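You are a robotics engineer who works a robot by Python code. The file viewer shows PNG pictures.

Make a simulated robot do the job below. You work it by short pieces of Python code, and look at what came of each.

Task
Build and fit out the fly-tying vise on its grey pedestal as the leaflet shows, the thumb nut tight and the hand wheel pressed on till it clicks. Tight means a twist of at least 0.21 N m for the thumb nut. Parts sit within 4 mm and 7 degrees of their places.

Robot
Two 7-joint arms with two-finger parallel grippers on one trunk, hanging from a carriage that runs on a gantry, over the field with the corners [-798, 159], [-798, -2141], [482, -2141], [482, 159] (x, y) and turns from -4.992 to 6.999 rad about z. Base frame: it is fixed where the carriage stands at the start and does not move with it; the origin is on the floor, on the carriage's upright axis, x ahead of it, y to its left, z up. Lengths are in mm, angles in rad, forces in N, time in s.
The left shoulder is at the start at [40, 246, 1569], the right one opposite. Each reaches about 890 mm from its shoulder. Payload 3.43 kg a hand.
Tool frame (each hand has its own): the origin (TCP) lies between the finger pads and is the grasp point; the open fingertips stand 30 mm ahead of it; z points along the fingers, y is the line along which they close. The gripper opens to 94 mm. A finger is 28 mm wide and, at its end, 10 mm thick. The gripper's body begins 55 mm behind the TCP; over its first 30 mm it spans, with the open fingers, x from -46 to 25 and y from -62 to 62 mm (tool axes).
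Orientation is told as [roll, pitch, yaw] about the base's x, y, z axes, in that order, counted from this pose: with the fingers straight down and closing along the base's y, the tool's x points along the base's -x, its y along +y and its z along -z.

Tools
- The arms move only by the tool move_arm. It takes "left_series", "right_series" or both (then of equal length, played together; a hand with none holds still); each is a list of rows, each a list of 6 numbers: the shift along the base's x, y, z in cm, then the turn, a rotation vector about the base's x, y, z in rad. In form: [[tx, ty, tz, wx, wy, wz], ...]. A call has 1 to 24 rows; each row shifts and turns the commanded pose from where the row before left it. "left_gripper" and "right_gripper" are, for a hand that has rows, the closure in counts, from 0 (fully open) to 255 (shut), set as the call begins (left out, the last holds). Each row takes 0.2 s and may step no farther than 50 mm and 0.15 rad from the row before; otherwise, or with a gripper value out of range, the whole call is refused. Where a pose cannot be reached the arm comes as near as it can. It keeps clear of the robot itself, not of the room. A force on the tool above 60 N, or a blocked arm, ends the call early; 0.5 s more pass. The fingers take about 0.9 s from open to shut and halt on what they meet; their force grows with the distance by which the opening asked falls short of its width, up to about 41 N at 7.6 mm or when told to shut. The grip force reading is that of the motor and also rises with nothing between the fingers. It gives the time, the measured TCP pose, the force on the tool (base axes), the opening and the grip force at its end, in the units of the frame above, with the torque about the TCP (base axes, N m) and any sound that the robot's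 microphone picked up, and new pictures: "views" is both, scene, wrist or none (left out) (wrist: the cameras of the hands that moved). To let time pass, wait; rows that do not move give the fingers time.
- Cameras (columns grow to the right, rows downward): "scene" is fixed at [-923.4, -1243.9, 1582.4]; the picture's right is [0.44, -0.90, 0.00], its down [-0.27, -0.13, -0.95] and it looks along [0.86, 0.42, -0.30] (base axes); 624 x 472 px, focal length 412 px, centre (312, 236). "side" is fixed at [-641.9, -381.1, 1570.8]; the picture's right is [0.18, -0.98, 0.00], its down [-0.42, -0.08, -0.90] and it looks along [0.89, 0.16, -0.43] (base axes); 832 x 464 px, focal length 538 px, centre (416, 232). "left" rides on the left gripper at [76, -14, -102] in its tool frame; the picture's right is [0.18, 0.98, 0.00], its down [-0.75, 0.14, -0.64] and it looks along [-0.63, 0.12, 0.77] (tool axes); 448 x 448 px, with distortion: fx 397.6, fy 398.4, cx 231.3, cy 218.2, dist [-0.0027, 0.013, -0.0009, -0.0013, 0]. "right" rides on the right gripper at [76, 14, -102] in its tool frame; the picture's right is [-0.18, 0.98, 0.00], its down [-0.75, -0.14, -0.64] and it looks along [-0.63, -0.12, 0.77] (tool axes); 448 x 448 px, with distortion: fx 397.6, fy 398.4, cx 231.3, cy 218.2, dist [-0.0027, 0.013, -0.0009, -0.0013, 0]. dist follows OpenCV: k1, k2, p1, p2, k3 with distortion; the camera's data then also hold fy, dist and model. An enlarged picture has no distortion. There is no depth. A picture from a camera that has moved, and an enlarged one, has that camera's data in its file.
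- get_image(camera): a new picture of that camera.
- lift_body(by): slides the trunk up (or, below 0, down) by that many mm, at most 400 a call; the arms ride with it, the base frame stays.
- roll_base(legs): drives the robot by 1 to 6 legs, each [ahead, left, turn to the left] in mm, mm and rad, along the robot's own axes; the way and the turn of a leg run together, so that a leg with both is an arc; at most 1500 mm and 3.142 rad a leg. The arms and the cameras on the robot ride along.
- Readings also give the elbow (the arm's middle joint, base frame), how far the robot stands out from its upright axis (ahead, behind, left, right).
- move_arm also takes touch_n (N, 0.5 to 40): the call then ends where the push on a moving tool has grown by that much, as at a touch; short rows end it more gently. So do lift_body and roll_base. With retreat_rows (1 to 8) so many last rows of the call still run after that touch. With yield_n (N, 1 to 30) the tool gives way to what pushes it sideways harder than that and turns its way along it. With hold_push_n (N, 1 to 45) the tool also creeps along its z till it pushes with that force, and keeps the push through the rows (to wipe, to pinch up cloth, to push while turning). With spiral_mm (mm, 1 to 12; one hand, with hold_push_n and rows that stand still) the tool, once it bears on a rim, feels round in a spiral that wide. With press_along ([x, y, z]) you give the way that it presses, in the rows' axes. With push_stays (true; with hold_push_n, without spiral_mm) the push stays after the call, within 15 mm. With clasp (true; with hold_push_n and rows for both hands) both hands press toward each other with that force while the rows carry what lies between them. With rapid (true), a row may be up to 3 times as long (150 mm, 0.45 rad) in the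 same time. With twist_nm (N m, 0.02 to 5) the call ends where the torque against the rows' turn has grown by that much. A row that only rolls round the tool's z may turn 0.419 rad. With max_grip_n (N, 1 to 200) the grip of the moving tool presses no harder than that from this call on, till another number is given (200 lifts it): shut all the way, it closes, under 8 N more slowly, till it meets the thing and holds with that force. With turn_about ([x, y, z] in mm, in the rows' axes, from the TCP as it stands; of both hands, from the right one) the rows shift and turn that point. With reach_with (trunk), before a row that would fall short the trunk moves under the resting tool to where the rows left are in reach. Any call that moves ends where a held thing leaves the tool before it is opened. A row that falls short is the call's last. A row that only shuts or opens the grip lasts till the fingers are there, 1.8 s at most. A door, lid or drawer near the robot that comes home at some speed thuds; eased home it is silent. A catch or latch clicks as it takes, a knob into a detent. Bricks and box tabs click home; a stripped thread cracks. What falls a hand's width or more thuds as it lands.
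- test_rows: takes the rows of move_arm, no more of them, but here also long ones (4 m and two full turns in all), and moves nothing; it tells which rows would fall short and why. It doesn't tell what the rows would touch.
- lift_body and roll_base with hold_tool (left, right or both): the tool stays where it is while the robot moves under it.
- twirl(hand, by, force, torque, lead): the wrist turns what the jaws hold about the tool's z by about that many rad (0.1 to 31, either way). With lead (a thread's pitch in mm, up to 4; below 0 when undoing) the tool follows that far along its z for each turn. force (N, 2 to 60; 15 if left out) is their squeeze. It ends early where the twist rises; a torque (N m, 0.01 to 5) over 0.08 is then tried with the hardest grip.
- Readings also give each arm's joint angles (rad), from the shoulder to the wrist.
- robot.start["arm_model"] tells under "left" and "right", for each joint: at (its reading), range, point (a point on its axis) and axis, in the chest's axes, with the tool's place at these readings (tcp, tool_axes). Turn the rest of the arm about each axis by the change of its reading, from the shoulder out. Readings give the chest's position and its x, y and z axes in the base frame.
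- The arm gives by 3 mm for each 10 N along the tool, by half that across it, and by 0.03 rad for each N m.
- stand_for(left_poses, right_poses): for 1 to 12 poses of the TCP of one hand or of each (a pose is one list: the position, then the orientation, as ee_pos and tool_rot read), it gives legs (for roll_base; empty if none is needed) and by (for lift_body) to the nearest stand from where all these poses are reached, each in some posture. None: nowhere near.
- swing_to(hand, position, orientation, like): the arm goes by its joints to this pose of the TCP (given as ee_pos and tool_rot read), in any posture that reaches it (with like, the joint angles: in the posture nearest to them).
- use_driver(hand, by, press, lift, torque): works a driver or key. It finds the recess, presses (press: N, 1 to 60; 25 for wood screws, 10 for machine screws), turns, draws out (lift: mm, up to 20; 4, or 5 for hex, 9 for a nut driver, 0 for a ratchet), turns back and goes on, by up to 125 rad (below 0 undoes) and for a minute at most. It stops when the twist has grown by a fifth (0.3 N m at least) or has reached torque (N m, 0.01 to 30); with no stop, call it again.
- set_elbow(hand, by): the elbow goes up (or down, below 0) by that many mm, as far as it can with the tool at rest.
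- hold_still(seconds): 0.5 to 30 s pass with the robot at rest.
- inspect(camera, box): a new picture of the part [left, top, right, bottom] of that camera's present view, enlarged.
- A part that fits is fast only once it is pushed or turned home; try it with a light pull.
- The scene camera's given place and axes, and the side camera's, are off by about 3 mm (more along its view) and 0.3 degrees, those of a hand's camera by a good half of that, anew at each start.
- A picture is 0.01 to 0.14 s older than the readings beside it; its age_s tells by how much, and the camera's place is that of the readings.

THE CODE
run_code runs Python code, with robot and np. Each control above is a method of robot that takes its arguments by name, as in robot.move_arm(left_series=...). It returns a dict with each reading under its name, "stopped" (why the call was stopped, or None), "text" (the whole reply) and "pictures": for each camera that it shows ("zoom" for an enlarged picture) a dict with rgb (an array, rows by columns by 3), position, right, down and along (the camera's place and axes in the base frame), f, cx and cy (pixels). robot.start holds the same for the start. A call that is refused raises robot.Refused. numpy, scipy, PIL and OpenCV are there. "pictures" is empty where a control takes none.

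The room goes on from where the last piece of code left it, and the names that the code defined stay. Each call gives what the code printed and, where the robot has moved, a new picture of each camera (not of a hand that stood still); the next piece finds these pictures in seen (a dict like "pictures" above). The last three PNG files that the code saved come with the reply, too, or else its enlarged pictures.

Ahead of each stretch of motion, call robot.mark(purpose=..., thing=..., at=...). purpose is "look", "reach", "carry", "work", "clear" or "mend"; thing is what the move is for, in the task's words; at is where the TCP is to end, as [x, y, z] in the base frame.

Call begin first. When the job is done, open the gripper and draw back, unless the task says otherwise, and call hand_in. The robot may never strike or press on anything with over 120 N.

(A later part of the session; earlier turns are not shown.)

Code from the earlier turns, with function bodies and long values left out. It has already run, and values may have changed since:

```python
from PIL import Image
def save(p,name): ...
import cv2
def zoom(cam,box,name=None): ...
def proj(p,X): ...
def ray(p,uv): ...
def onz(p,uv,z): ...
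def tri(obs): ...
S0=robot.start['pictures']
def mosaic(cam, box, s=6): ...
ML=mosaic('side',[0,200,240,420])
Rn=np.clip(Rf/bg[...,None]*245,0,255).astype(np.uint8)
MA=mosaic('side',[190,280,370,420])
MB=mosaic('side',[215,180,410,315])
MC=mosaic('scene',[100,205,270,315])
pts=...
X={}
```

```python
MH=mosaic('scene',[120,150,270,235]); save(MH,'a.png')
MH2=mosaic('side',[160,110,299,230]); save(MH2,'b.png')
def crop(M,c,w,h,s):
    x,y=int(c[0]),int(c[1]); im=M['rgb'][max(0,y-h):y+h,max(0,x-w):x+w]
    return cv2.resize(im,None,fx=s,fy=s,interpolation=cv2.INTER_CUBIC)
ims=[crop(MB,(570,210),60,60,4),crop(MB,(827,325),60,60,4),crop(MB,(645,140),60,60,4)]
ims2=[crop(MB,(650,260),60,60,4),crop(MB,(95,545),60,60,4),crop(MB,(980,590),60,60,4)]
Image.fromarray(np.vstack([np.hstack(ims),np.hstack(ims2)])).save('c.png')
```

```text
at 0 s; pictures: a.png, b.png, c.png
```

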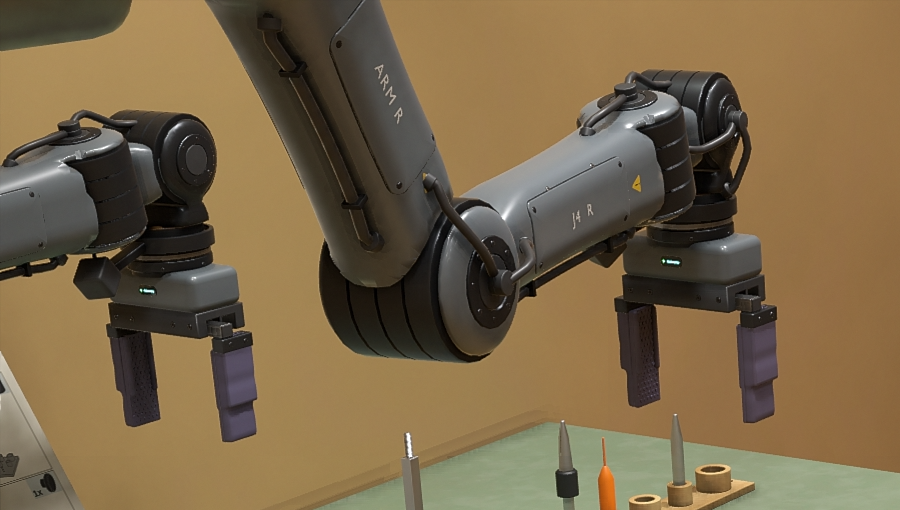

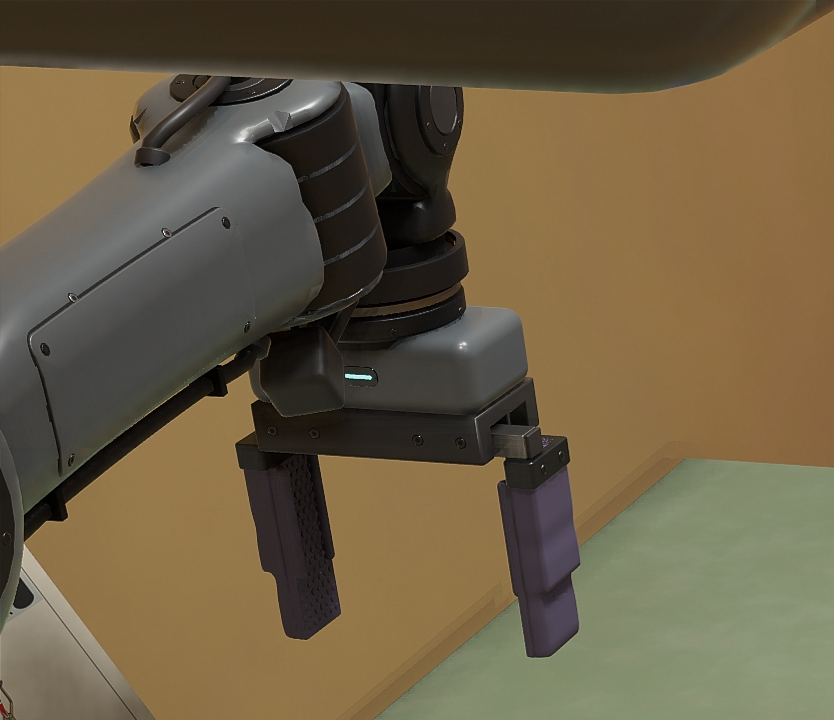

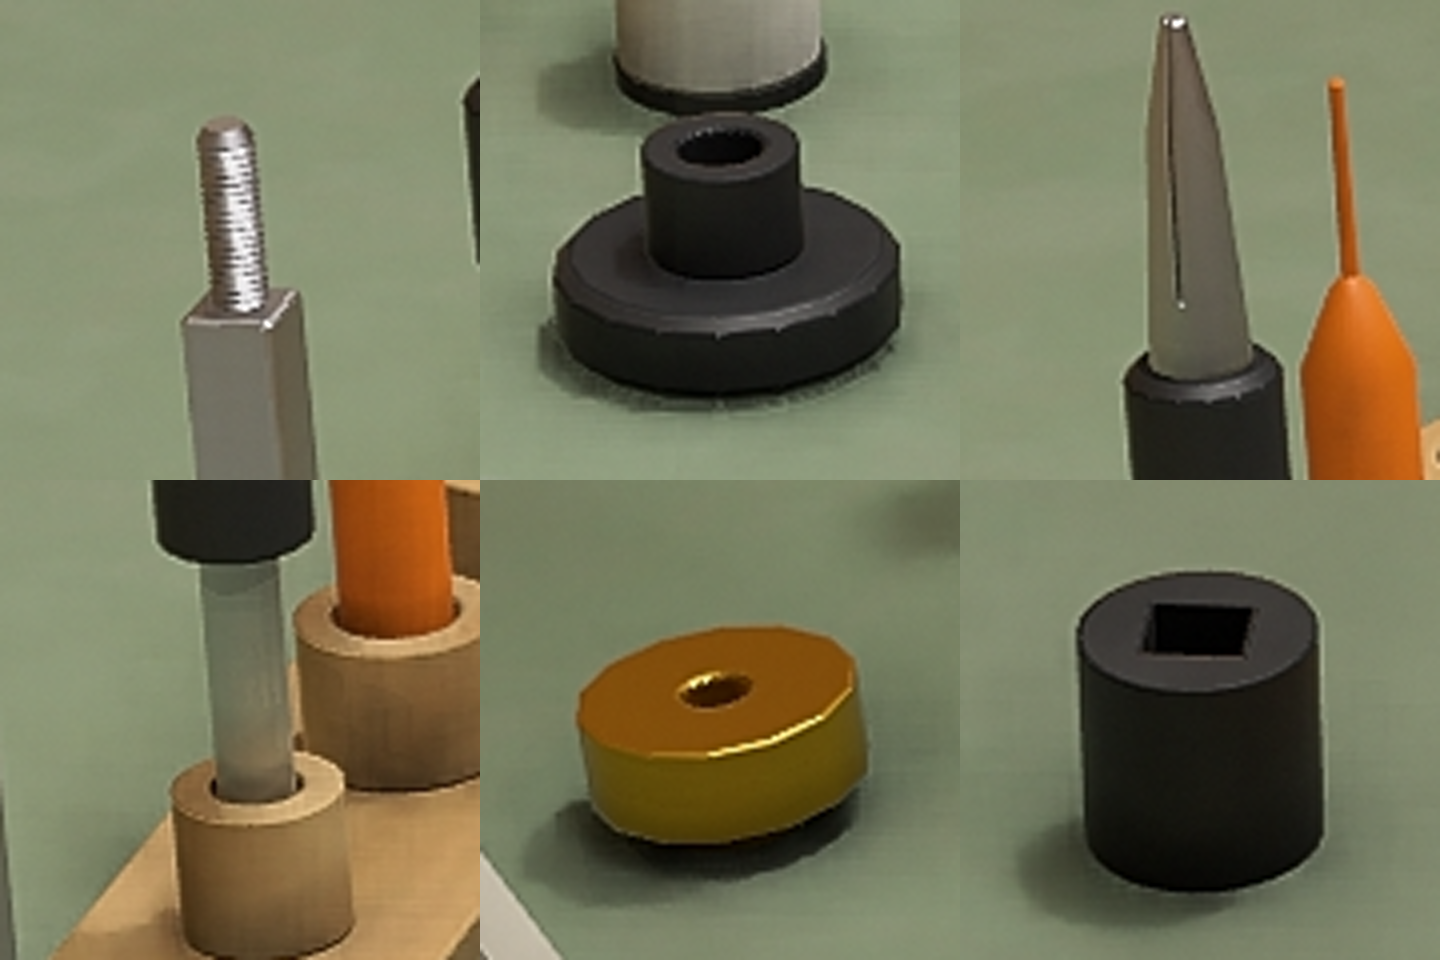

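```python
from scipy.spatial.transform import Rotation as Rot
from scipy.optimize import least_squares
import pickle
R0=np.diag([-1.,1,-1])
def rpy2R(rpy): return Rot.from_euler('xyz',rpy).as_matrix()@R0
def R2rpy(Rm): return Rot.from_matrix(Rm@R0.T).as_euler('xyz')
ST=dict(robot.start)
def pose(h,st=None):
    st=st or ST
    return np.array(st[h+'_ee_pos'],float),rpy2R(st[h+'_tool_rot'])
print(ST['left_ee_pos'],type(ST['left_ee_pos']))
r=robot.inspect(camera='left',box=[60,0,330,270]); print(r.keys()); zl0=r['pictures']['zoom']; print({k:v for k,v in zl0.items() if k!='rgb'})
r=robot.get_image(camera='left'); print(r.keys(), r['text'])
def hmosaic(cam,box,s=3):
    l,t,r_,b=box
    W=H=448; tw=W/s
    z=zoom(cam,[l,t,l+tw,t+tw])
    q=dict(position=z['position'],right=z['right'],down=z['down'],along=z['along'],f=z['f'],cx=z['cx'],cy=z['cy'])
    out=np.zeros((int((b-t)*s),int((r_-l)*s),3),np.uint8)
    ny=int(np.ceil((b-t-3)/(tw-3)-1e-6)); nx=int(np.ceil((r_-l-3)/(tw-3)-1e-6))
    for y0 in np.linspace(t,b-tw,max(ny,1)):
        for x0 in np.linspace(l,r_-tw,max(nx,1)):
            z=zoom(cam,[x0,y0,x0+tw,y0+tw])
            k=q['f']/z['f']
            M=np.array([[k,0,q['cx']-k*z['cx']],[0,k,q['cy']-k*z['cy']]])
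            w=cv2.warpAffine(z['rgb'],M,(out.shape[1],out.shape[0]),flags=cv2.INTER_CUBIC,borderMode=cv2.BORDER_REPLICATE)
            m=cv2.warpAffine(np.ones(z['rgb'].shape[:2],np.uint8),M,(out.shape[1],out.shape[0]),flags=cv2.INTER_NEAREST)
            m=cv2.erode(m,np.ones((5,5),np.uint8))
            out[m>0]=w[m>0]
    q['rgb']=out; q['cam']=cam; q['tcp'],q['R']=pose(cam)
    return q
HL0=hmosaic('left',[0,0,448,300],3); save(HL0,'a.png')
HR0=hmosaic('right',[0,0,448,300],3); save(HR0,'b.png')
for q in (HL0,HR0):
    print(q['f'],q['cx'],q['cy'], q['R'].T@(q['position']-q['tcp']))
    np.set_printoptions(precision=4); print(q['R'].T@np.array([q['right'],q['down'],q['along']]).T); np.set_printoptions(precision=2)
```

```text
[451.2, 278.9, 1072.5] <class 'list'>
dict_keys(['stopped', 'text', '1.66 times; it has an f, cx and cy of its own', 'pictures'])
{'position': array([ 377.3,  264.8, 1173.8]), 'right': array([-0.2,  1. , -0. ]), 'down': array([0.8, 0.1, 0.6]), 'along': array([ 0.6,  0.1, -0.8]), 'f': 659.9, 'cx': 283.8, 'cy': 361.3, 'age_s': 0.045}
dict_keys(['stopped', 'text', 'taken', 'pictures']) taken
1196.6 693.7 653.7 [  73.8  -14.2 -101.4]
[[ 0.1835 -0.7547 -0.6297]
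 [ 0.983   0.1413  0.1171]
 [ 0.0006 -0.6406  0.7679]]
1196.6 693.7 653.7 [  77.29   12.48 -101.82]
[[-0.185  -0.7525 -0.6321]
 [ 0.9827 -0.141  -0.1198]
 [ 0.0011 -0.6435  0.7656]]
at 0 s; pictures: a.png, b.png
```

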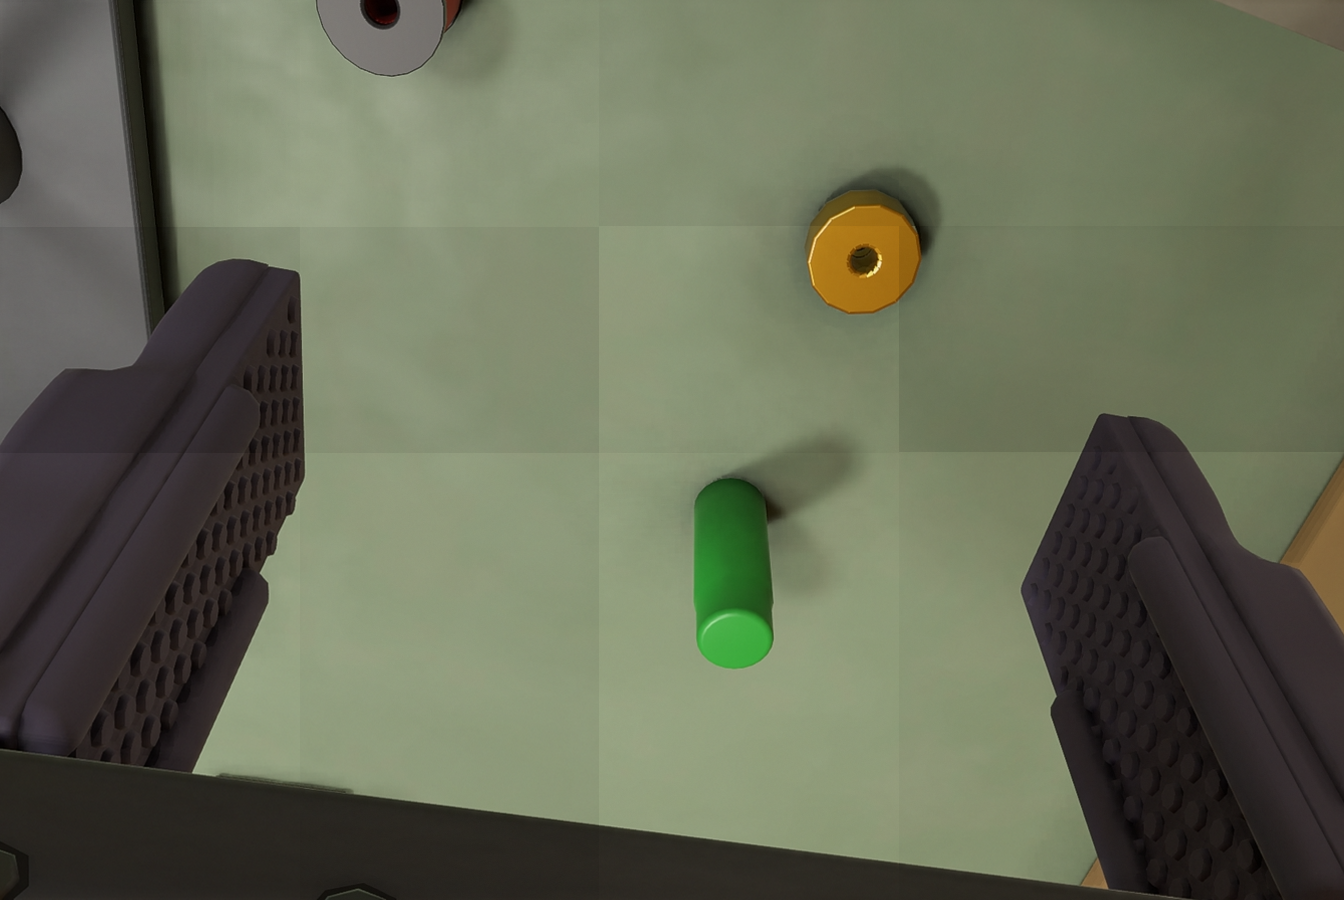

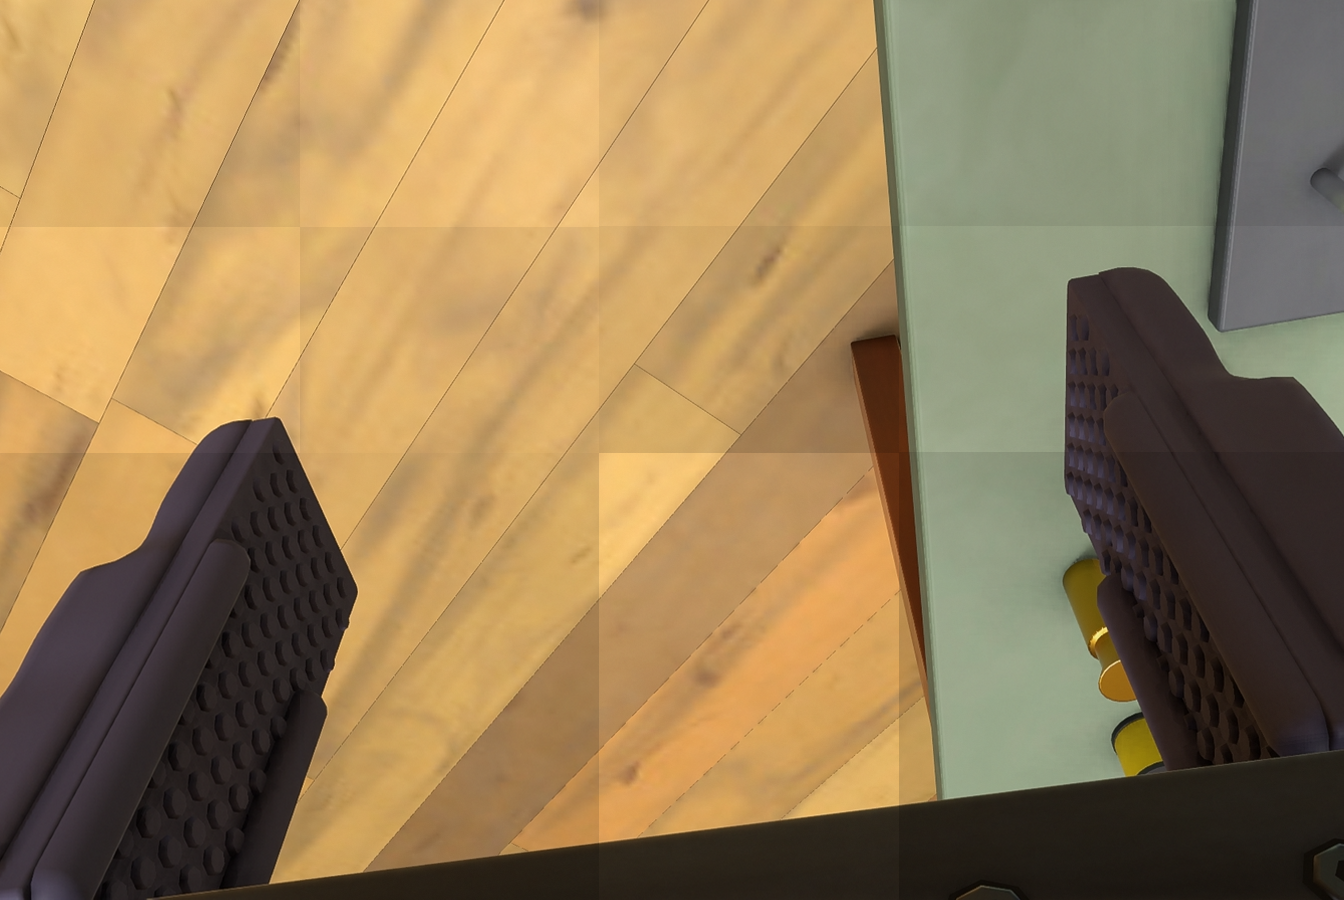

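```python
def toolcam(q):
    Rm,t=q['R'],q['tcp']
    d=dict(q); d['position']=Rm.T@(q['position']-t)
    for k in ('right','down','along'): d[k]=Rm.T@q[k]
    return d
def onplane(p,uv,n,c):
    d=ray(p,uv); n=np.array(n,float); return p['position']+d*(c-p['position']@n)/(d@n)
tl=toolcam(HL0); tr=toolcam(HR0)
for uv,y in (((300,271),-47),((304,480),-47),((1102,414),47),((1021,590),47),((1052,705),47),((268,590),-47),((255,400),-47),((1131,560),47)):
    print('L',uv,onplane(tl,uv,[0,1,0],y))
for uv,y in (((1068,279),47),((1065,485),47),((277,418),-47),((357,592),-47),((326,705),-47)):
    print('R',uv,onplane(tr,uv,[0,1,0],y))
# arm model
AM=robot.start['arm_model']
def fk(h,q,full=False):
    m=AM[h]; Rm=np.eye(3); t=np.zeros(3); P=[];A=[]
    for i in range(7):
        a=np.array(m['axis'][i],float); a/=np.linalg.norm(a); p=np.array(m['point'][i],float)
        P.append(Rm@p+t); A.append(Rm@a)
        Ri=Rot.from_rotvec(a*(q[i]-m['at'][i])).as_matrix()
        t=Rm@(p-Ri@p)+t; Rm=Rm@Ri
    T=Rm@np.array(m['tcp'])+t; Rt=Rm@np.array(m['tool_axes']).T
    if full: return T,Rt,np.array(P),np.array(A)
    return T,Rt
print(fk('left',ST['left_joint angles'])[0]+ST['chest position'],ST['left_ee_pos'])
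print(fk('right',ST['right_joint angles'])[0]+ST['chest position'],ST['right_ee_pos'])
print(fk('left',[0]*7,True))
print(robot.start['text'])
```

```text
L (300, 271) [ 15.29 -47.    25.46]
L (304, 480) [-11.28 -47.    24.91]
L (1102, 414) [13.79 47.   27.98]
L (1021, 590) [-13.43  47.    28.38]
L (1052, 705) [-15.21  47.     7.22]
L (268, 590) [-15.63 -47.     8.14]
L (255, 400) [  9.35 -47.     7.08]
L (1131, 560) [ 7.56 47.    6.29]
R (1068, 279) [ 9.59 47.   42.32]
R (1065, 485) [-20.98  47.    42.46]
R (277, 418) [ 19.84 -47.    20.33]
R (357, 592) [ -5.46 -47.    20.23]
R (326, 705) [ -7.17 -47.     0.72]
[ 451.28  279.09 1072.56] [451.2, 278.9, 1072.5]
[ 544.4  -154.19 1118.1 ] [544.3, -154.3, 1116.6]
(array([  40.01,  246.25, -889.97]), array([[-1.,  0.,  0.],
       [ 0.,  1.,  0.],
       [-0.,  0., -1.]]), array([[  40.  ,  173.2 ,    0.  ],
       [  40.  ,  246.2 ,    0.  ],
       [  40.  ,  246.13, -101.59],
       [  71.3 ,  246.14, -338.81],
       [  40.08,  246.16, -621.84],
       [  40.01,  246.23, -699.97],
       [  40.01,  246.24, -754.97]]), array([[ 0., -1.,  0.],
       [ 1.,  0., -0.],
       [ 0., -0.,  1.],
       [-0., -1., -0.],
       [ 1., -0., -0.],
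       [-0., -1., -0.],
       [-0., -0.,  1.]]))
clock: 0.0
left_ee_pos: [451.2, 278.9, 1072.5]
left_tool_rot: [-0.001, -0.001, 0.0]
left_wrist_force: [0.2, 1.1, 0.0]
left_wrist_torque: [0.0, 0.02, 0.02]
left_opening: 94.0
left_grip_force: 0.1
left_joint angles: [0.059, 0.009, 0.07, 1.677, 0.026, -1.738, -0.096]
left_elbow: [92.5, 249.8, 1232.8]
right_ee_pos: [544.3, -154.3, 1116.6]
right_tool_rot: [0.0, 0.001, 0.001]
right_wrist_force: [0.1, 0.6, 1.1]
right_wrist_torque: [0.02, -0.01, -0.02]
right_opening: 93.8
right_grip_force: 0.0
right_joint angles: [0.367, -0.065, -0.168, 1.401, 0.0, -1.773, 0.18]
right_elbow: [193.3, -217.6, 1264.7]
trunk travel left (down, up): [-722.0, 59.0]
robot x, y, heading: [-4.1, -1.9, 0.0]
stands out: [590.0, 94.0, 340.0, 307.0]
chest position: [0.1, 0.3, 1570.2]
chest axes: [[1.0, 0.0, 0.0], [0.0, 1.0, 0.0], [0.0, 0.0, 1.0]]
at 0 s; pictures: none, as the robot has not moved
```

```python
def topview(M,c,z,half=25,s=8):
    # orthographic resampling of the plane z; x to the right, y up
    g=np.linspace(-half,half,2*half*s)
    xx,yy=np.meshgrid(c[0]+g,c[1]-g)
    P=np.stack([xx,yy,np.full_like(xx,z)],-1)
    uv=proj(M,P).astype(np.float32)
    return cv2.remap(M['rgb'],uv[...,0],uv[...,1],cv2.INTER_CUBIC)
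ims=[]
for k in ('black1','bluehub','silver','crhub','black2','redhub'):
    M,a,b=pts[k]; c=onz(M,a,X[k][2]); im=topview(M,c,c[2],20,10)
    if 'black' in k: im=np.clip(im.astype(float)*3,0,255).astype(np.uint8)
    ims.append(im)
Image.fromarray(np.vstack([np.hstack(ims[:3]),np.hstack(ims[3:])])).save('a.png')
zs=zoom('scene',[25,200,155,300])
for n,a,b in (('leaf bl',(720,1277),(199,452)),('leaf br',(1394,551),(586,290)),('leaf tl',(10,488),(24,134))):
    print(n,tri([(ML,a),(zs,b)]))
for uv in ((12,294),(117,332),(291,232),(213,220)): print(onz(S0['scene'],uv,873))
```

```text
leaf bl (array([-33.51, 256.83, 878.33]), [np.float64(0.8027738147055026), np.float64(0.8027738147055533)])
leaf br (array([371.5 , 253.93, 880.38]), [np.float64(0.6735769106204436), np.float64(0.6735769106203414)])
leaf tl (array([ -44.68,  386.42, 1137.97]), [np.float64(0.968268004572808), np.float64(0.9682680045725283)])
[-111.75  474.78  873.  ]
[-130.03 -140.93  873.  ]
[1110.2  -110.04  873.  ]
[1121.57  476.35  873.  ]
at 0 s; pictures: a.png
```

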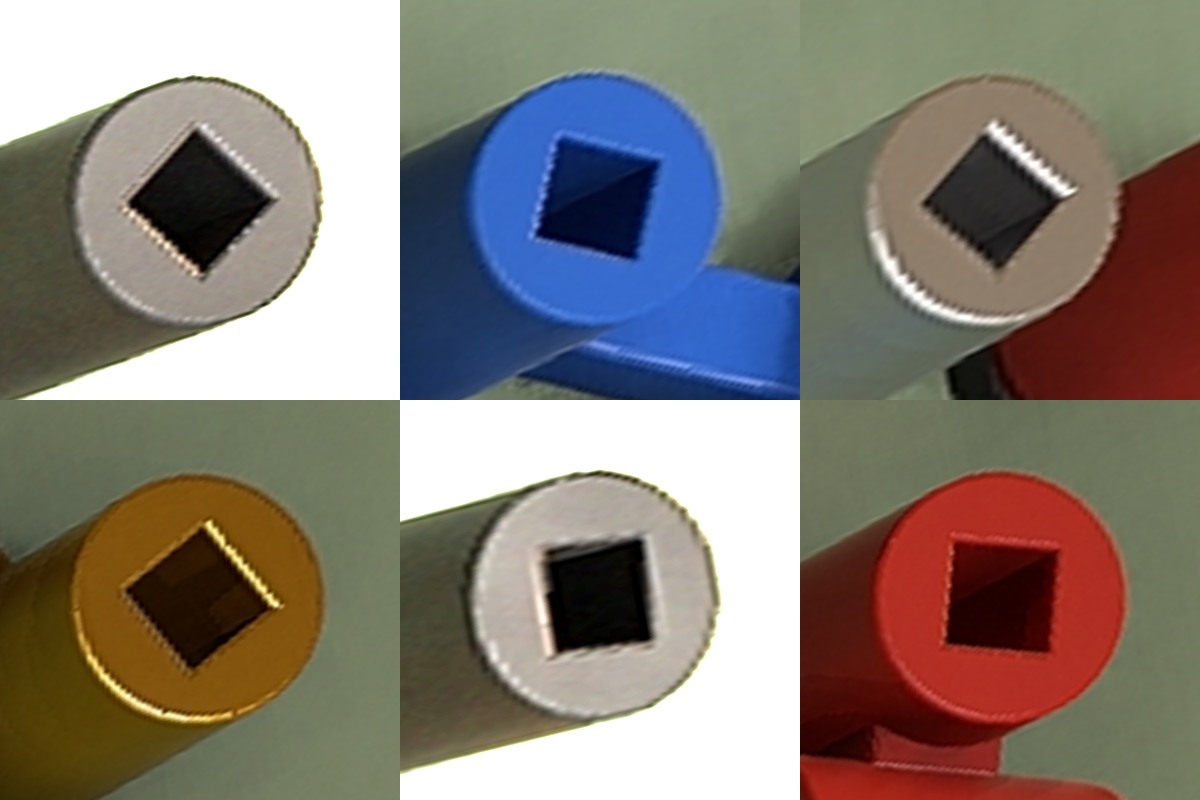

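```python
def rotax(a,t):
    x,y,z=a; c=np.cos(t); s=np.sin(t); C=1-c
    return np.array([[c+x*x*C,x*y*C-z*s,x*z*C+y*s],[y*x*C+z*s,c+y*y*C,y*z*C-x*s],[z*x*C-y*s,z*y*C+x*s,c+z*z*C]])
_AM={h:dict(ax=[np.array(a,float)/np.linalg.norm(a) for a in AM[h]['axis']],pt=[np.array(p,float) for p in AM[h]['point']],at=AM[h]['at'],tcp=np.array(AM[h]['tcp'],float),Rt=np.array(AM[h]['tool_axes'],float).T,rng=np.array(AM[h]['range'])) for h in AM}
def fk(h,q,full=False):
    m=_AM[h]; Rm=np.eye(3); t=np.zeros(3); P=[];A=[]
    for i in range(7):
        a=m['ax'][i]; p=m['pt'][i]
        P.append(Rm@p+t); A.append(Rm@a)
        Ri=rotax(a,q[i]-m['at'][i])
        t=Rm@(p-Ri@p)+t; Rm=Rm@Ri
    T=Rm@m['tcp']+t; Rt=Rm@m['Rt']
    if full: return T,Rt,np.array(P),np.array(A)
    return T,Rt
def Rz(a): return rotax((0,0,1),a)
D=np.pi/180
def tool(phi,th=0):
    # fingers lean th from straight down toward azimuth phi; the camera is on the side of phi (on top)
    ph=phi*D; t=th*D; e=np.array([np.cos(ph),np.sin(ph),0]); up=np.array([0,0,1.])
    z=np.sin(t)*e-np.cos(t)*up; x=np.cos(t)*e+np.sin(t)*up
    return np.stack([x,np.cross(z,x),z],1)
def rlog(Rm):
    return Rot.from_matrix(Rm).as_rotvec()
def ik(h,T,Rt,stand,q0,iters=60,center=0.15):
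    bx,by,hd,cz=stand; Rb=Rz(hd*D); T=Rb.T@(np.array(T,float)-[bx,by,cz]); Rt=Rb.T@Rt
    rng=_AM[h]['rng']; q=np.array(q0,float); mid=rng.mean(1); half=(rng[:,1]-rng[:,0])/2
    for it in range(iters):
        t,Rm,P,A=fk(h,q,True)
        e=np.r_[(T-t)/300,rlog(Rt@Rm.T)]
        J=np.vstack([np.cross(A,t-P).T/300,A.T])
        Ji=J.T@np.linalg.inv(J@J.T+1e-3*np.eye(6))
        u=(q-mid)/half
        g=-center*u**5*half*(it<iters-6)
        dq=Ji@e+(np.eye(7)-Ji@J)@g
        n=np.abs(dq).max()
        if n>0.4: dq*=0.4/n
        q=np.clip(q+dq,rng[:,0],rng[:,1])
    t,Rm,P,A=fk(h,q,True)
    err=np.linalg.norm(T-t)+300*np.linalg.norm(rlog(Rt@Rm.T))
    marg=np.minimum(q-rng[:,0],rng[:,1]-q).min()
    return q,err,marg,(P@Rb.T+[bx,by,cz])
def best_ik(h,T,Rt,stand):
    best=None
    for q7 in (-2,0,2):
        q,err,m,P=ik(h,T,Rt,stand,[0.4,0.3,0,1.3,0,-1.2,q7],40)
        sc=m if err<2 else -err/100
        if best is None or sc>best[0]: best=(sc,q,P)
    return best
def tcp_for(p,Rt,off): return np.array(p,float)-Rt@np.array(off,float)
CO=[-12,0,28]
K1={
'b1 pick47':('left',tcp_for([230,-47,877],tool(47,50),CO),tool(47,50)),
'b1 pick-43':('left',tcp_for([230,-47,877],tool(-43,50),CO),tool(-43,50)),
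'b1 pick2':('left',tcp_for([230,-47,877],tool(2,50),CO),tool(2,50)),
'stem lo0':('left',tcp_for([470,77,900],tool(0,50),CO),tool(0,50)),
'stem hi0':('left',tcp_for([470,77,1090],tool(0,50),CO),tool(0,50)),
'stem lo45':('left',tcp_for([470,77,900],tool(45,50),CO),tool(45,50)),
'stem hi45':('left',tcp_for([470,77,1090],tool(45,50),CO),tool(45,50)),
'blue167':('left',tcp_for([256,56,877],tool(167,50),CO),tool(167,50)),
'silver-40':('left',tcp_for([340,160,900],tool(-40,50),CO),tool(-40,50)),
'cradle':('left',[88,37,905],tool(-50)),
'cradle pl':('left',[470,77,1015],tool(-90)),
'red':('left',[58,-30,910],tool(-93)),
'washer':('left',[185,217,903],tool(-90)),
'nutL':('left',[454,299,910],tool(-90)),
'nutR':('right',[454,299,910],tool(-90)),
'ringR':('right',[206,154,904],tool(-60)),
'R stem lo180':('right',tcp_for([470,77,900],tool(180,50),CO),tool(180,50)),
'R stem hi180':('right',tcp_for([470,77,1090],tool(180,50),CO),tool(180,50)),
'R blue-13':('right',tcp_for([256,56,877],tool(-13,50),CO),tool(-13,50)),
'R b2':('right',[491,-80,905],tool(-86)),
}
import time; t0=time.time()
stands=[(300,-330,90,1450),(400,-330,90,1450),(400,-330,110,1450),(480,-300,110,1420),(250,-300,90,1450),(400,-250,100,1450)]
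for k,(h,T,Rt) in K1.items():
    print(k.ljust(14),[round(best_ik(h,T,Rt,s)[0],2) for s in stands])
print(time.time()-t0)
```

```text
b1 pick47      [np.float64(0.46), np.float64(0.47), np.float64(0.53), np.float64(0.47), np.float64(0.4), np.float64(0.35)]
b1 pick-43     [np.float64(-0.42), np.float64(-0.9), np.float64(-0.58), np.float64(-1.45), np.float64(-0.17), np.float64(-0.94)]
b1 pick2       [np.float64(0.38), np.float64(0.28), np.float64(0.36), np.float64(0.24), np.float64(0.39), np.float64(0.19)]
stem lo0       [np.float64(0.57), np.float64(0.67), np.float64(0.39), np.float64(0.6), np.float64(0.46), np.float64(0.61)]
stem hi0       [np.float64(0.71), np.float64(0.63), np.float64(0.58), np.float64(0.64), np.float64(0.6), np.float64(0.52)]
stem lo45      [np.float64(0.57), np.float64(0.77), np.float64(0.55), np.float64(0.77), np.float64(0.43), np.float64(0.63)]
stem hi45      [np.float64(0.59), np.float64(0.37), np.float64(0.6), np.float64(0.36), np.float64(0.5), np.float64(0.29)]
blue167        [np.float64(0.01), np.float64(0.01), np.float64(0.16), np.float64(0.07), np.float64(0.0), np.float64(-0.18)]
silver-40      [np.float64(0.12), np.float64(0.16), np.float64(-0.7), np.float64(-0.18), np.float64(0.08), np.float64(0.04)]
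cradle         [np.float64(0.39), np.float64(0.39), np.float64(0.39), np.float64(0.32), np.float64(0.4), np.float64(0.4)]
cradle pl      [np.float64(0.03), np.float64(0.16), np.float64(-0.02), np.float64(0.08), np.float64(-0.61), np.float64(0.13)]
red            [np.float64(0.41), np.float64(0.39), np.float64(0.38), np.float64(0.29), np.float64(0.44), np.float64(0.42)]
washer         [np.float64(0.42), np.float64(0.47), np.float64(0.18), np.float64(0.39), np.float64(0.36), np.float64(0.41)]
nutL           [np.float64(-1.65), np.float64(-0.51), np.float64(-3.09), np.float64(-1.51), np.float64(-2.23), np.float64(-1.28)]
nutR           [np.float64(0.36), np.float64(-0.1), np.float64(0.55), np.float64(0.42), np.float64(0.52), np.float64(0.42)]
ringR          [np.float64(0.13), np.float64(-2.4), np.float64(0.25), np.float64(0.06), np.float64(0.26), np.float64(0.13)]
R stem lo180   [np.float64(0.43), np.float64(0.52), np.float64(0.46), np.float64(0.5), np.float64(0.35), np.float64(0.39)]
R stem hi180   [np.float64(0.56), np.float64(0.53), np.float64(0.27), np.float64(0.15), np.float64(0.48), np.float64(0.16)]
R blue-13      [np.float64(-2.55), np.float64(-2.65), np.float64(-0.79), np.float64(-1.74), np.float64(-0.15), np.float64(-2.91)]
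R b2           [np.float64(0.46), np.float64(0.43), np.float64(0.43), np.float64(0.38), np.float64(0.43), np.float64(0.41)]
11.126917839050293
at 0 s; pictures: none, as the robot has not moved
```

```python
def brot(a,t):
    K=np.array([[0,-a[2],a[1]],[a[2],0,-a[0]],[-a[1],a[0],0]])
    return np.eye(3)+np.sin(t)[:,None,None]*K+(1-np.cos(t))[:,None,None]*(K@K)
def bfk(h,Q):
    m=_AM[h]; N=len(Q); Rm=np.tile(np.eye(3),(N,1,1)); t=np.zeros((N,3)); P=[];A=[]
    for i in range(7):
        a=m['ax'][i]; p=m['pt'][i]
        P.append(Rm@p+t); A.append(Rm@a)
        Ri=brot(a,Q[:,i]-m['at'][i])
        t=np.einsum('nij,nj->ni',Rm,p-Ri@p)+t; Rm=Rm@Ri
    return Rm@m['tcp']+t,Rm@m['Rt'],np.stack(P,1),np.stack(A,1)
def bik(h,T,Rt,stands,iters=45,seeds=(-1.8,0,1.8)):
    stands=np.array(stands,float); N=len(stands)
    Rb=brot((0,0,1),stands[:,2]*D); o=stands[:,[0,1,3]]
    Tl=np.einsum('nji,nj->ni',Rb,np.array(T,float)-o); Rl=Rb.transpose(0,2,1)@Rt
    k=len(seeds); Tl=np.repeat(Tl,k,0); Rl=np.repeat(Rl,k,0)
    Q=np.tile([0.4,0.3,0,1.3,0,-1.2,0],(N*k,1)); Q[:,6]=np.tile(seeds,N)
    rng=_AM[h]['rng']; mid=rng.mean(1); half=(rng[:,1]-rng[:,0])/2
    for it in range(iters+1):
        t,Rm,P,A=bfk(h,Q)
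        e=np.c_[(Tl-t)/300,Rot.from_matrix(Rl@Rm.transpose(0,2,1)).as_rotvec()]
        if it==iters: break
        J=np.concatenate([np.cross(A,t[:,None]-P)/300,A],2).transpose(0,2,1)
        Ji=J.transpose(0,2,1)@np.linalg.inv(J@J.transpose(0,2,1)+2e-3*np.eye(6))
        u=(Q-mid)/half; g=(-0.2*u**7*half-0.05*np.array([0,1,1,0,0,0,0])*(Q-[0,0.3,0,0,0,0,0]))*(it<iters-8)
        dq=(Ji@e[...,None])[...,0]+((np.eye(7)-Ji@J)@g[...,None])[...,0]
        dq*=np.minimum(1,0.4/np.abs(dq).max(1))[:,None]
        Q=np.clip(Q+dq,rng[:,0],rng[:,1])
    err=300*np.linalg.norm(e,axis=1)
    mg=np.minimum(Q-rng[:,0],rng[:,1]-Q); mg[:,3]=np.minimum(Q[:,3]-0.35,rng[3,1]-Q[:,3])
    sc=np.where(err<3,mg.min(1),-err/100).reshape(N,k); b=sc.argmax(1)
    return sc.max(1),Q.reshape(N,k,7)[np.arange(N),b]
import itertools
STS=np.array(list(itertools.product((200,280,360,420,480),(-400,-330,-260,-190),(45,60,75,90,105,120),(1380,1440,1500))))
def axial(zdir,xdir):
    z=np.array(zdir,float); z/=np.linalg.norm(z); x=np.array(xdir,float); x-=z*(x@z); x/=np.linalg.norm(x)
    return np.stack([x,np.cross(z,x),z],1)
def tp(h,p,phi,th): return (h,tcp_for(p,tool(phi,th),CO if th else [0,0,28]),tool(phi,th))
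K={
'b1':[tp('left',[230,-47,877],p,50) for p in (47,25)],
'stemlo0':[tp('left',[470,77,900],0,50)],'stemhi0':[tp('left',[470,77,1090],0,50)],
'stemlo20':[tp('left',[470,77,900],20,50)],'stemhi20':[tp('left',[470,77,1090],20,50)],
'blue167':[tp('left',[256,56,877],167,50)],'blue187':[tp('left',[256,56,877],187,50)],
'silver':[tp('left',[340,160,900],p,45) for p in (50,5,-40)],
'cradle':[tp('left',[88,37,877],-50,0)],'crpl':[tp('left',[470,77,1075],-90,0)],
'red':[tp('left',[58,-30,880],-93,0)],'washer':[tp('left',[185,217,873],p,0) for p in (-90,-130)],
'nutL':[tp('left',[454,299,877],p,0) for p in (-90,-130,180)],'nutR':[tp('right',[454,299,877],p,0) for p in (-90,-45)],
'nutRpl':[tp('right',[470,77,1075],-60,0)],
'ringR':[tp('right',[206,154,874],p,0) for p in (-60,-20)],'b2R':[tp('right',[491,-80,877],-86,0)],
'spinL':[tp('left',[731,143,937],p,0) for p in (-90,-130,180)],'wheelL':[tp('left',[725,54,887],p,0) for p in (-90,-130,180)],
'insL':[('left',[x,52,1037],axial([1,0,0],xd)) for x in (350,) for xd in ([0,0,1],[0,-1,0])],
'insL2':[('left',[x,52,1037],axial([1,0,0],xd)) for x in (424,) for xd in ([0,0,1],[0,-1,0])],
'pressR':[('right',[540,52,1037],axial([-1,0,0],xd)) for xd in ([0,0,1],[0,-1,0])],
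'pressR2':[('right',[620,52,1060],axial([-1,0,0],xd)) for xd in ([0,0,1],[0,-1,0])],
'greyR':[tp('right',[891,143,930],p,0) for p in (-90,-130)],'greenR':[tp('right',[541,282,920],p,0) for p in (-90,-45)],
}
SC={};QQ={}
t0=time.time()
for k,al in K.items():
    rs=[bik(h,T,Rt,STS) for h,T,Rt in al]; s=np.array([r[0] for r in rs]); SC[k]=s.max(0); QQ[k]=np.array([r[1] for r in rs])[s.argmax(0),np.arange(len(STS))]
print(time.time()-t0)
def top(keys,n=6):
    m=np.min([SC[k] for k in keys],0); print(keys)
    for i in np.argsort(-m)[:n]: print(STS[i],np.array([SC[k][i] for k in keys]))
top(['b1','stemlo0','stemhi0','blue167','silver','cradle','crpl','red','washer'])
top(['b1','stemlo20','stemhi20','blue187','silver','cradle','crpl','red','washer'])
top(['b1','stemlo0','stemhi0','blue167','silver','cradle','crpl','red','washer','nutR','nutRpl','ringR','b2R'])
top(['spinL','wheelL','insL','insL2','pressR','pressR2'])
top(['spinL','wheelL','insL','insL2','pressR','pressR2','greyR','greenR'])
top(['spinL','wheelL','insL','insL2','pressR','pressR2','ringR'])
```

```text
35.609017848968506
['b1', 'stemlo0', 'stemhi0', 'blue167', 'silver', 'cradle', 'crpl', 'red', 'washer']
[ 200 -400   60 1500] [0.48 0.65 0.68 0.17 0.81 0.4  0.17 0.45 0.54]
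[ 280 -400   75 1500] [0.48 0.61 0.62 0.23 0.77 0.46 0.14 0.44 0.42]
[ 360 -330   90 1500] [0.4  0.53 0.54 0.15 0.7  0.48 0.09 0.42 0.44]
[ 360 -400   75 1500] [0.49 0.56 0.55 0.16 0.73 0.47 0.08 0.35 0.49]
[ 360 -260  105 1500] [0.33 0.48 0.53 0.14 0.66 0.5  0.08 0.47 0.37]
[ 280 -400   60 1500] [0.49 0.59 0.6  0.08 0.77 0.37 0.07 0.29 0.58]
['b1', 'stemlo20', 'stemhi20', 'blue187', 'silver', 'cradle', 'crpl', 'red', 'washer']
[ 360 -330   90 1500] [0.4  0.59 0.64 0.12 0.7  0.48 0.09 0.42 0.44]
[ 360 -400   75 1500] [0.49 0.62 0.63 0.12 0.73 0.47 0.08 0.35 0.49]
[ 360 -260  105 1500] [0.33 0.54 0.63 0.11 0.66 0.5  0.08 0.47 0.37]
[ 360 -190  120 1500] [0.26 0.47 0.56 0.08 0.6  0.53 0.07 0.52 0.27]
[ 280 -260   90 1500] [0.31 0.58 0.63 0.06 0.69 0.53 0.05 0.56 0.47]
[ 280 -330   75 1500] [0.39 0.64 0.6  0.05 0.73 0.44 0.1  0.44 0.57]
['b1', 'stemlo0', 'stemhi0', 'blue167', 'silver', 'cradle', 'crpl', 'red', 'washer', 'nutR', 'nutRpl', 'ringR', 'b2R']
[ 360 -190  105 1500] [0.24 0.45 0.49 0.04 0.59 0.55 0.03 0.47 0.46 0.54 0.04 0.33 0.47]
[ 360 -260  105 1500] [0.33 0.48 0.53 0.14 0.66 0.5  0.08 0.47 0.37 0.57 0.   0.29 0.49]
[ 420 -190  105 1500] [0.26 0.4  0.44 0.05 0.56 0.5  0.   0.35 0.51 0.51 0.02 0.18 0.54]
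[ 420 -260  105 1500] [ 0.34  0.45  0.48  0.15  0.63  0.5   0.04  0.41  0.45  0.52 -0.06  0.11  0.57]
[ 280 -190   90 1500] [ 0.22  0.51  0.6  -0.06  0.61  0.6   0.07  0.49  0.5   0.53  0.03  0.33  0.45]
[ 200 -190   75 1500] [ 0.24  0.58  0.63 -0.07  0.66  0.55  0.06  0.46  0.52  0.43 -0.06  0.31  0.54]
['spinL', 'wheelL', 'insL', 'insL2', 'pressR', 'pressR2']
[ 480 -330   60 1500] [0.3  0.32 0.61 0.53 0.48 0.6 ]
[ 480 -400   60 1440] [0.29 0.3  0.69 0.59 0.38 0.46]
[ 480 -190   45 1500] [0.37 0.42 0.37 0.39 0.28 0.31]
[ 480 -260   60 1500] [0.27 0.31 0.51 0.5  0.56 0.58]
[ 480 -260   45 1500] [0.35 0.44 0.41 0.52 0.26 0.37]
[ 480 -190   60 1440] [0.25 0.28 0.33 0.26 0.41 0.41]
['spinL', 'wheelL', 'insL', 'insL2', 'pressR', 'pressR2', 'greyR', 'greenR']
[ 480 -190   75 1500] [0.09 0.14 0.47 0.48 0.38 0.36 0.39 0.21]
[ 480 -190   75 1440] [0.08 0.14 0.43 0.49 0.35 0.33 0.22 0.16]
[ 420 -190   60 1440] [0.12 0.14 0.25 0.34 0.41 0.43 0.28 0.06]
[ 480 -190   75 1380] [0.09 0.15 0.34 0.34 0.35 0.34 0.06 0.18]
[ 420 -190   60 1500] [0.15 0.15 0.35 0.45 0.45 0.48 0.47 0.04]
[ 480 -260   75 1440] [0.04 0.11 0.46 0.47 0.45 0.44 0.26 0.1 ]
['spinL', 'wheelL', 'insL', 'insL2', 'pressR', 'pressR2', 'ringR']
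[ 360 -190   60 1380] [-0.15 -0.1   0.25  0.29  0.4   0.44 -1.18]
[ 420 -190   75 1500] [-0.71 -0.59  0.48  0.49  0.39  0.38 -1.24]
[ 420 -190   75 1380] [-0.57 -0.17  0.35  0.34  0.34  0.33 -1.29]
[ 480 -190   90 1380] [-0.73  0.01  0.42  0.43  0.43  0.41 -1.29]
[ 360 -190   60 1440] [ 0.   -0.09  0.32  0.45  0.43  0.48 -1.41]
[ 280 -260   60 1500] [-1.24 -1.44  0.56  0.61  0.5   0.3  -1.35]
at 0 s; pictures: none, as the robot has not moved
```

```python
STS=np.array(list(itertools.product((300,340,380),(-340,-290,-240,-190),(85,95,105),(1500,1535,1570))))
K['blue45']=[tp('left',[256,56,877],p,47) for p in (167,177,187)]
K['nutLpl']=[tp('left',[470,77,1075],-90,0)]
keys=['b1','stemlo0','stemhi0','blue167','blue45','silver','cradle','crpl','red','washer','nutR','nutRpl','ringR','b2R']
for k in keys:
    rs=[bik(h,T,Rt,STS) for h,T,Rt in K[k]]; s=np.array([r[0] for r in rs]); SC[k]=s.max(0); QQ[k]=np.array([r[1] for r in rs])[s.argmax(0),np.arange(len(STS))]
top(keys,10)
top([k for k in keys if k not in('blue167',)],10)
i=np.argmax(np.min([SC[k] for k in keys],0))
for k in keys: print(k,QQ[k][i])
```

```text
['b1', 'stemlo0', 'stemhi0', 'blue167', 'blue45', 'silver', 'cradle', 'crpl', 'red', 'washer', 'nutR', 'nutRpl', 'ringR', 'b2R']
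[ 380 -190  105 1570] [0.35 0.41 0.49 0.29 0.3  0.58 0.66 0.21 0.75 0.47 0.61 0.24 0.21 0.56]
[ 340 -190   95 1570] [0.36 0.45 0.52 0.24 0.25 0.59 0.68 0.21 0.6  0.55 0.5  0.24 0.18 0.56]
[ 340 -190  105 1570] [0.34 0.42 0.53 0.2  0.25 0.6  0.66 0.17 0.76 0.41 0.66 0.2  0.33 0.49]
[ 300 -190   95 1570] [0.35 0.46 0.56 0.17 0.23 0.61 0.68 0.15 0.63 0.5  0.55 0.25 0.3  0.49]
[ 300 -190   85 1570] [0.37 0.49 0.55 0.21 0.22 0.61 0.66 0.22 0.49 0.61 0.35 0.21 0.14 0.58]
[ 380 -240  105 1570] [0.39 0.43 0.52 0.23 0.27 0.63 0.62 0.18 0.75 0.29 0.47 0.22 0.14 0.63]
[ 300 -190   95 1535] [0.29 0.48 0.59 0.12 0.14 0.61 0.68 0.14 0.59 0.51 0.6  0.16 0.34 0.46]
[ 380 -240  105 1535] [0.35 0.45 0.55 0.23 0.25 0.62 0.6  0.14 0.58 0.41 0.56 0.12 0.22 0.61]
[ 380 -190  105 1535] [0.3  0.42 0.52 0.15 0.17 0.58 0.64 0.11 0.65 0.5  0.61 0.15 0.26 0.58]
[ 340 -190  105 1535] [0.29 0.44 0.56 0.16 0.17 0.59 0.65 0.14 0.71 0.45 0.6  0.1  0.37 0.48]
['b1', 'stemlo0', 'stemhi0', 'blue45', 'silver', 'cradle', 'crpl', 'red', 'washer', 'nutR', 'nutRpl', 'ringR', 'b2R']
[ 380 -190  105 1570] [0.35 0.41 0.49 0.3  0.58 0.66 0.21 0.75 0.47 0.61 0.24 0.21 0.56]
[ 340 -190   95 1570] [0.36 0.45 0.52 0.25 0.59 0.68 0.21 0.6  0.55 0.5  0.24 0.18 0.56]
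[ 340 -190  105 1570] [0.34 0.42 0.53 0.25 0.6  0.66 0.17 0.76 0.41 0.66 0.2  0.33 0.49]
[ 300 -190   95 1570] [0.35 0.46 0.56 0.23 0.61 0.68 0.15 0.63 0.5  0.55 0.25 0.3  0.49]
[ 300 -190   85 1570] [0.37 0.49 0.55 0.22 0.61 0.66 0.22 0.49 0.61 0.35 0.21 0.14 0.58]
[ 380 -240  105 1570] [0.39 0.43 0.52 0.27 0.63 0.62 0.18 0.75 0.29 0.47 0.22 0.14 0.63]
[ 300 -190   95 1535] [0.29 0.48 0.59 0.14 0.61 0.68 0.14 0.59 0.51 0.6  0.16 0.34 0.46]
[ 340 -190   95 1535] [0.3  0.46 0.55 0.12 0.58 0.66 0.12 0.56 0.56 0.55 0.14 0.23 0.55]
[ 380 -240  105 1535] [0.35 0.45 0.55 0.25 0.62 0.6  0.14 0.58 0.41 0.56 0.12 0.22 0.61]
[ 380 -190  105 1535] [0.3  0.42 0.52 0.17 0.58 0.64 0.11 0.65 0.5  0.61 0.15 0.26 0.58]
b1 [ 0.13  0.77 -1.71  1.52  0.46  0.01 -2.65]
stemlo0 [ 0.69  0.11 -1.97  1.13 -0.22  0.14 -2.59]
stemhi0 [ 0.65  0.36 -1.47  1.8  -0.71 -0.28 -2.52]
blue167 [ 0.37 -0.11 -1.6   0.84 -0.56 -1.72 -0.01]
blue45 [ 0.37 -0.06 -1.58  0.92 -0.58 -1.7  -0.02]
silver [ 0.44  0.39 -1.63  1.36  0.12 -0.35 -2.42]
cradle [-0.24  0.26 -0.23  1.54 -0.54 -1.19  1.24]
crpl [ 0.06 -0.16 -1.08  1.63 -0.11 -1.8   0.93]
red [-0.4   0.38 -0.17  1.65 -0.63 -1.1   0.58]
washer [ 0.37  0.07 -0.63  0.89 -0.61 -1.09  0.17]
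nutR [ 0.29  0.2  -0.4   0.99 -0.69 -1.1   0.45]
nutRpl [-0.42  0.35 -0.54  2.27  0.34 -1.75  0.04]
ringR [ 0.38 -0.19 -0.89  0.75 -0.41 -1.1   0.29]
b2R [-0.59  0.42 -0.77  1.77  0.29 -1.06  0.78]
at 0 s; pictures: none, as the robot has not moved
```

```python
from scipy.interpolate import CubicSpline
LOG=[]
def upd(r):
    for k,v in r.items():
        if k not in('pictures',): ST[k]=v
    LOG.append({k:v for k,v in r.items() if k!='pictures'})
    return r
def brief(r,h=('left','right')):
    if isinstance(h,str): h=(h,)
    print('t',r.get('clock'),'stopped:',r.get('stopped'))
    for a in h:
        if a+'_ee_pos' in r: print(' ',a,r[a+'_ee_pos'],r[a+'_tool_rot'],'F',r.get(a+'_wrist_force'),'T',r.get(a+'_wrist_torque'),'open',r.get(a+'_opening'),r.get(a+'_grip_force'),'q',r.get(a+'_joint angles'))
    known=('left_','right_','clock','trunk travel','robot x','stands out','chest')
    for l in r['text'].split('\n'):
        if not l.startswith(known): print('  >',l)
def dense(p0,Ra,wps,blend=40):
    # polyline of poses with rounded corners, densely sampled
    Ps=[np.array(p0,float)]; Rs=[Ra]
    for w in wps: Ps.append(np.array(w[0],float)); Rs.append(Rs[-1] if w[1] is None else w[1])
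    segs=[]
    for i in range(len(Ps)-1):
        dp=Ps[i+1]-Ps[i]; dw=rlog(Rs[i+1]@Rs[i].T); segs.append((dp,dw,max(np.linalg.norm(dp),np.linalg.norm(dw)*330,1e-6)))
    def at(i,u): return Ps[i]+u*segs[i][0],Rot.from_rotvec(u*segs[i][1]).as_matrix()@Rs[i]
    out=[]; n=len(segs); bl=[0]+[min((wps[i][2] if len(wps[i])>2 else blend),segs[i][2]*.5,segs[i+1][2]*.5) for i in range(n-1)]+[0]
    for i in range(n):
        L=segs[i][2]; a=bl[i]/L; b=1-bl[i+1]/L
        for u in np.linspace(a,b,40): out.append(at(i,u))
        if i<n-1 and bl[i+1]>0:
            A=at(i,b); C=at(i+1,bl[i+1]/segs[i+1][2]); Bp,BR=Ps[i+1],Rs[i+1]
            wa=rlog(A[1]@BR.T); wc=rlog(C[1]@BR.T)
            for u in np.linspace(0,1,20)[1:-1]:
                out.append(((1-u)**2*A[0]+2*u*(1-u)*Bp+u*u*C[0],Rot.from_rotvec((1-u)**2*wa+u*u*wc).as_matrix()@BR))
    return out
def plan(h,wps,n=None,v=42,blend=40,start=None,ease=True):
    p0,Ra=start or pose(h)
    d=dense(p0,Ra,wps,blend)
    ds=[0]+[max(np.linalg.norm(d[i+1][0]-d[i][0]),np.linalg.norm(rlog(d[i+1][1]@d[i][1].T))*335,1e-9) for i in range(len(d)-1)]
    s=np.cumsum(ds); L=s[-1]
    def prof(n):
        w=np.ones(n)
        if ease and n>=3: w[0]=0.5; w[-1]=0.35
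        if ease and n>=5: w[-2]=0.7
        return w
    if n is None:
        n=1
        while L/prof(n).sum()>v and n<24: n+=1
    w=prof(n)
    if L/w.sum()>49.5: w=np.ones(n)
    assert L/w.sum()<=49.8,('too long',L)
    t=np.cumsum(w)/w.sum()*L; ps=[(p0,Ra)]
    for x in t:
        i=min(np.searchsorted(s,x-1e-9),len(s)-1); i=max(i,1); u=np.clip((x-s[i-1])/(s[i]-s[i-1]),0,1)
        ps.append((d[i-1][0]*(1-u)+d[i][0]*u,Rot.from_rotvec(u*rlog(d[i][1]@d[i-1][1].T)).as_matrix()@d[i-1][1]))
    return [[float(x) for x in np.r_[(ps[i+1][0]-ps[i][0])/10,rlog(ps[i+1][1]@ps[i][1].T)]] for i in range(n)]
def series(L=None,Rr=None,**k):
    a={}
    if L: a['left_series']=plan('left',L,**k)
    if Rr: a['right_series']=plan('right',Rr,**k)
    if L and Rr:
        n=max(len(a['left_series']),len(a['right_series'])); k['n']=n
        a['left_series']=plan('left',L,**k); a['right_series']=plan('right',Rr,**k)
    return a
def test(a):
    r=robot.test_rows(**a); print({k:len(v) for k,v in a.items()},r['text']); return r
def move(a,**k):
    r=upd(robot.move_arm(**a,**k)); brief(r,[h for h in('left','right') if h+'_series' in a]); return r
def stand():
    c=ST['chest position']; ax=ST['chest axes'][0]; return (c[0],c[1],np.arctan2(ax[1],ax[0])/D,c[2])
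def body2now(p,Rt,S):
    s0=stand(); dR=Rz((s0[2]-S[2])*D); return dR@(np.array(p,float)-[S[0],S[1],0])+[s0[0],s0[1],0],dR@Rt
S1=(355,-220,100,1570)
Rpark=(np.array([590,-35,1060.]),tool(137+180,-50))
print(bik('right',*Rpark,[S1]))
rp=body2now(*Rpark,S1); print(rp[0])
Lmid=(np.array([170,20,1110.]),tool(-20,0))
print(bik('left',*Lmid,[S1]))
lp=body2now(*Lmid,S1); print(lp[0],R2rpy(lp[1]))
a=series([lp],[rp]); test(a)
```

```text
(array([0.42]), array([[-0.74,  1.24, -0.91,  2.09,  0.61,  0.01,  0.45]]))
[ 141.48 -263.25 1060.  ]
(array([0.2]), array([[-0.39,  0.14, -0.37,  2.22, -0.08, -1.8 ,  1.51]]))
[ 268.58  140.81 1110.  ] [0.   0.   1.05]
{'left_series': 12, 'right_series': 12} every row is in reach
at 0 s; pictures: scene, side
```

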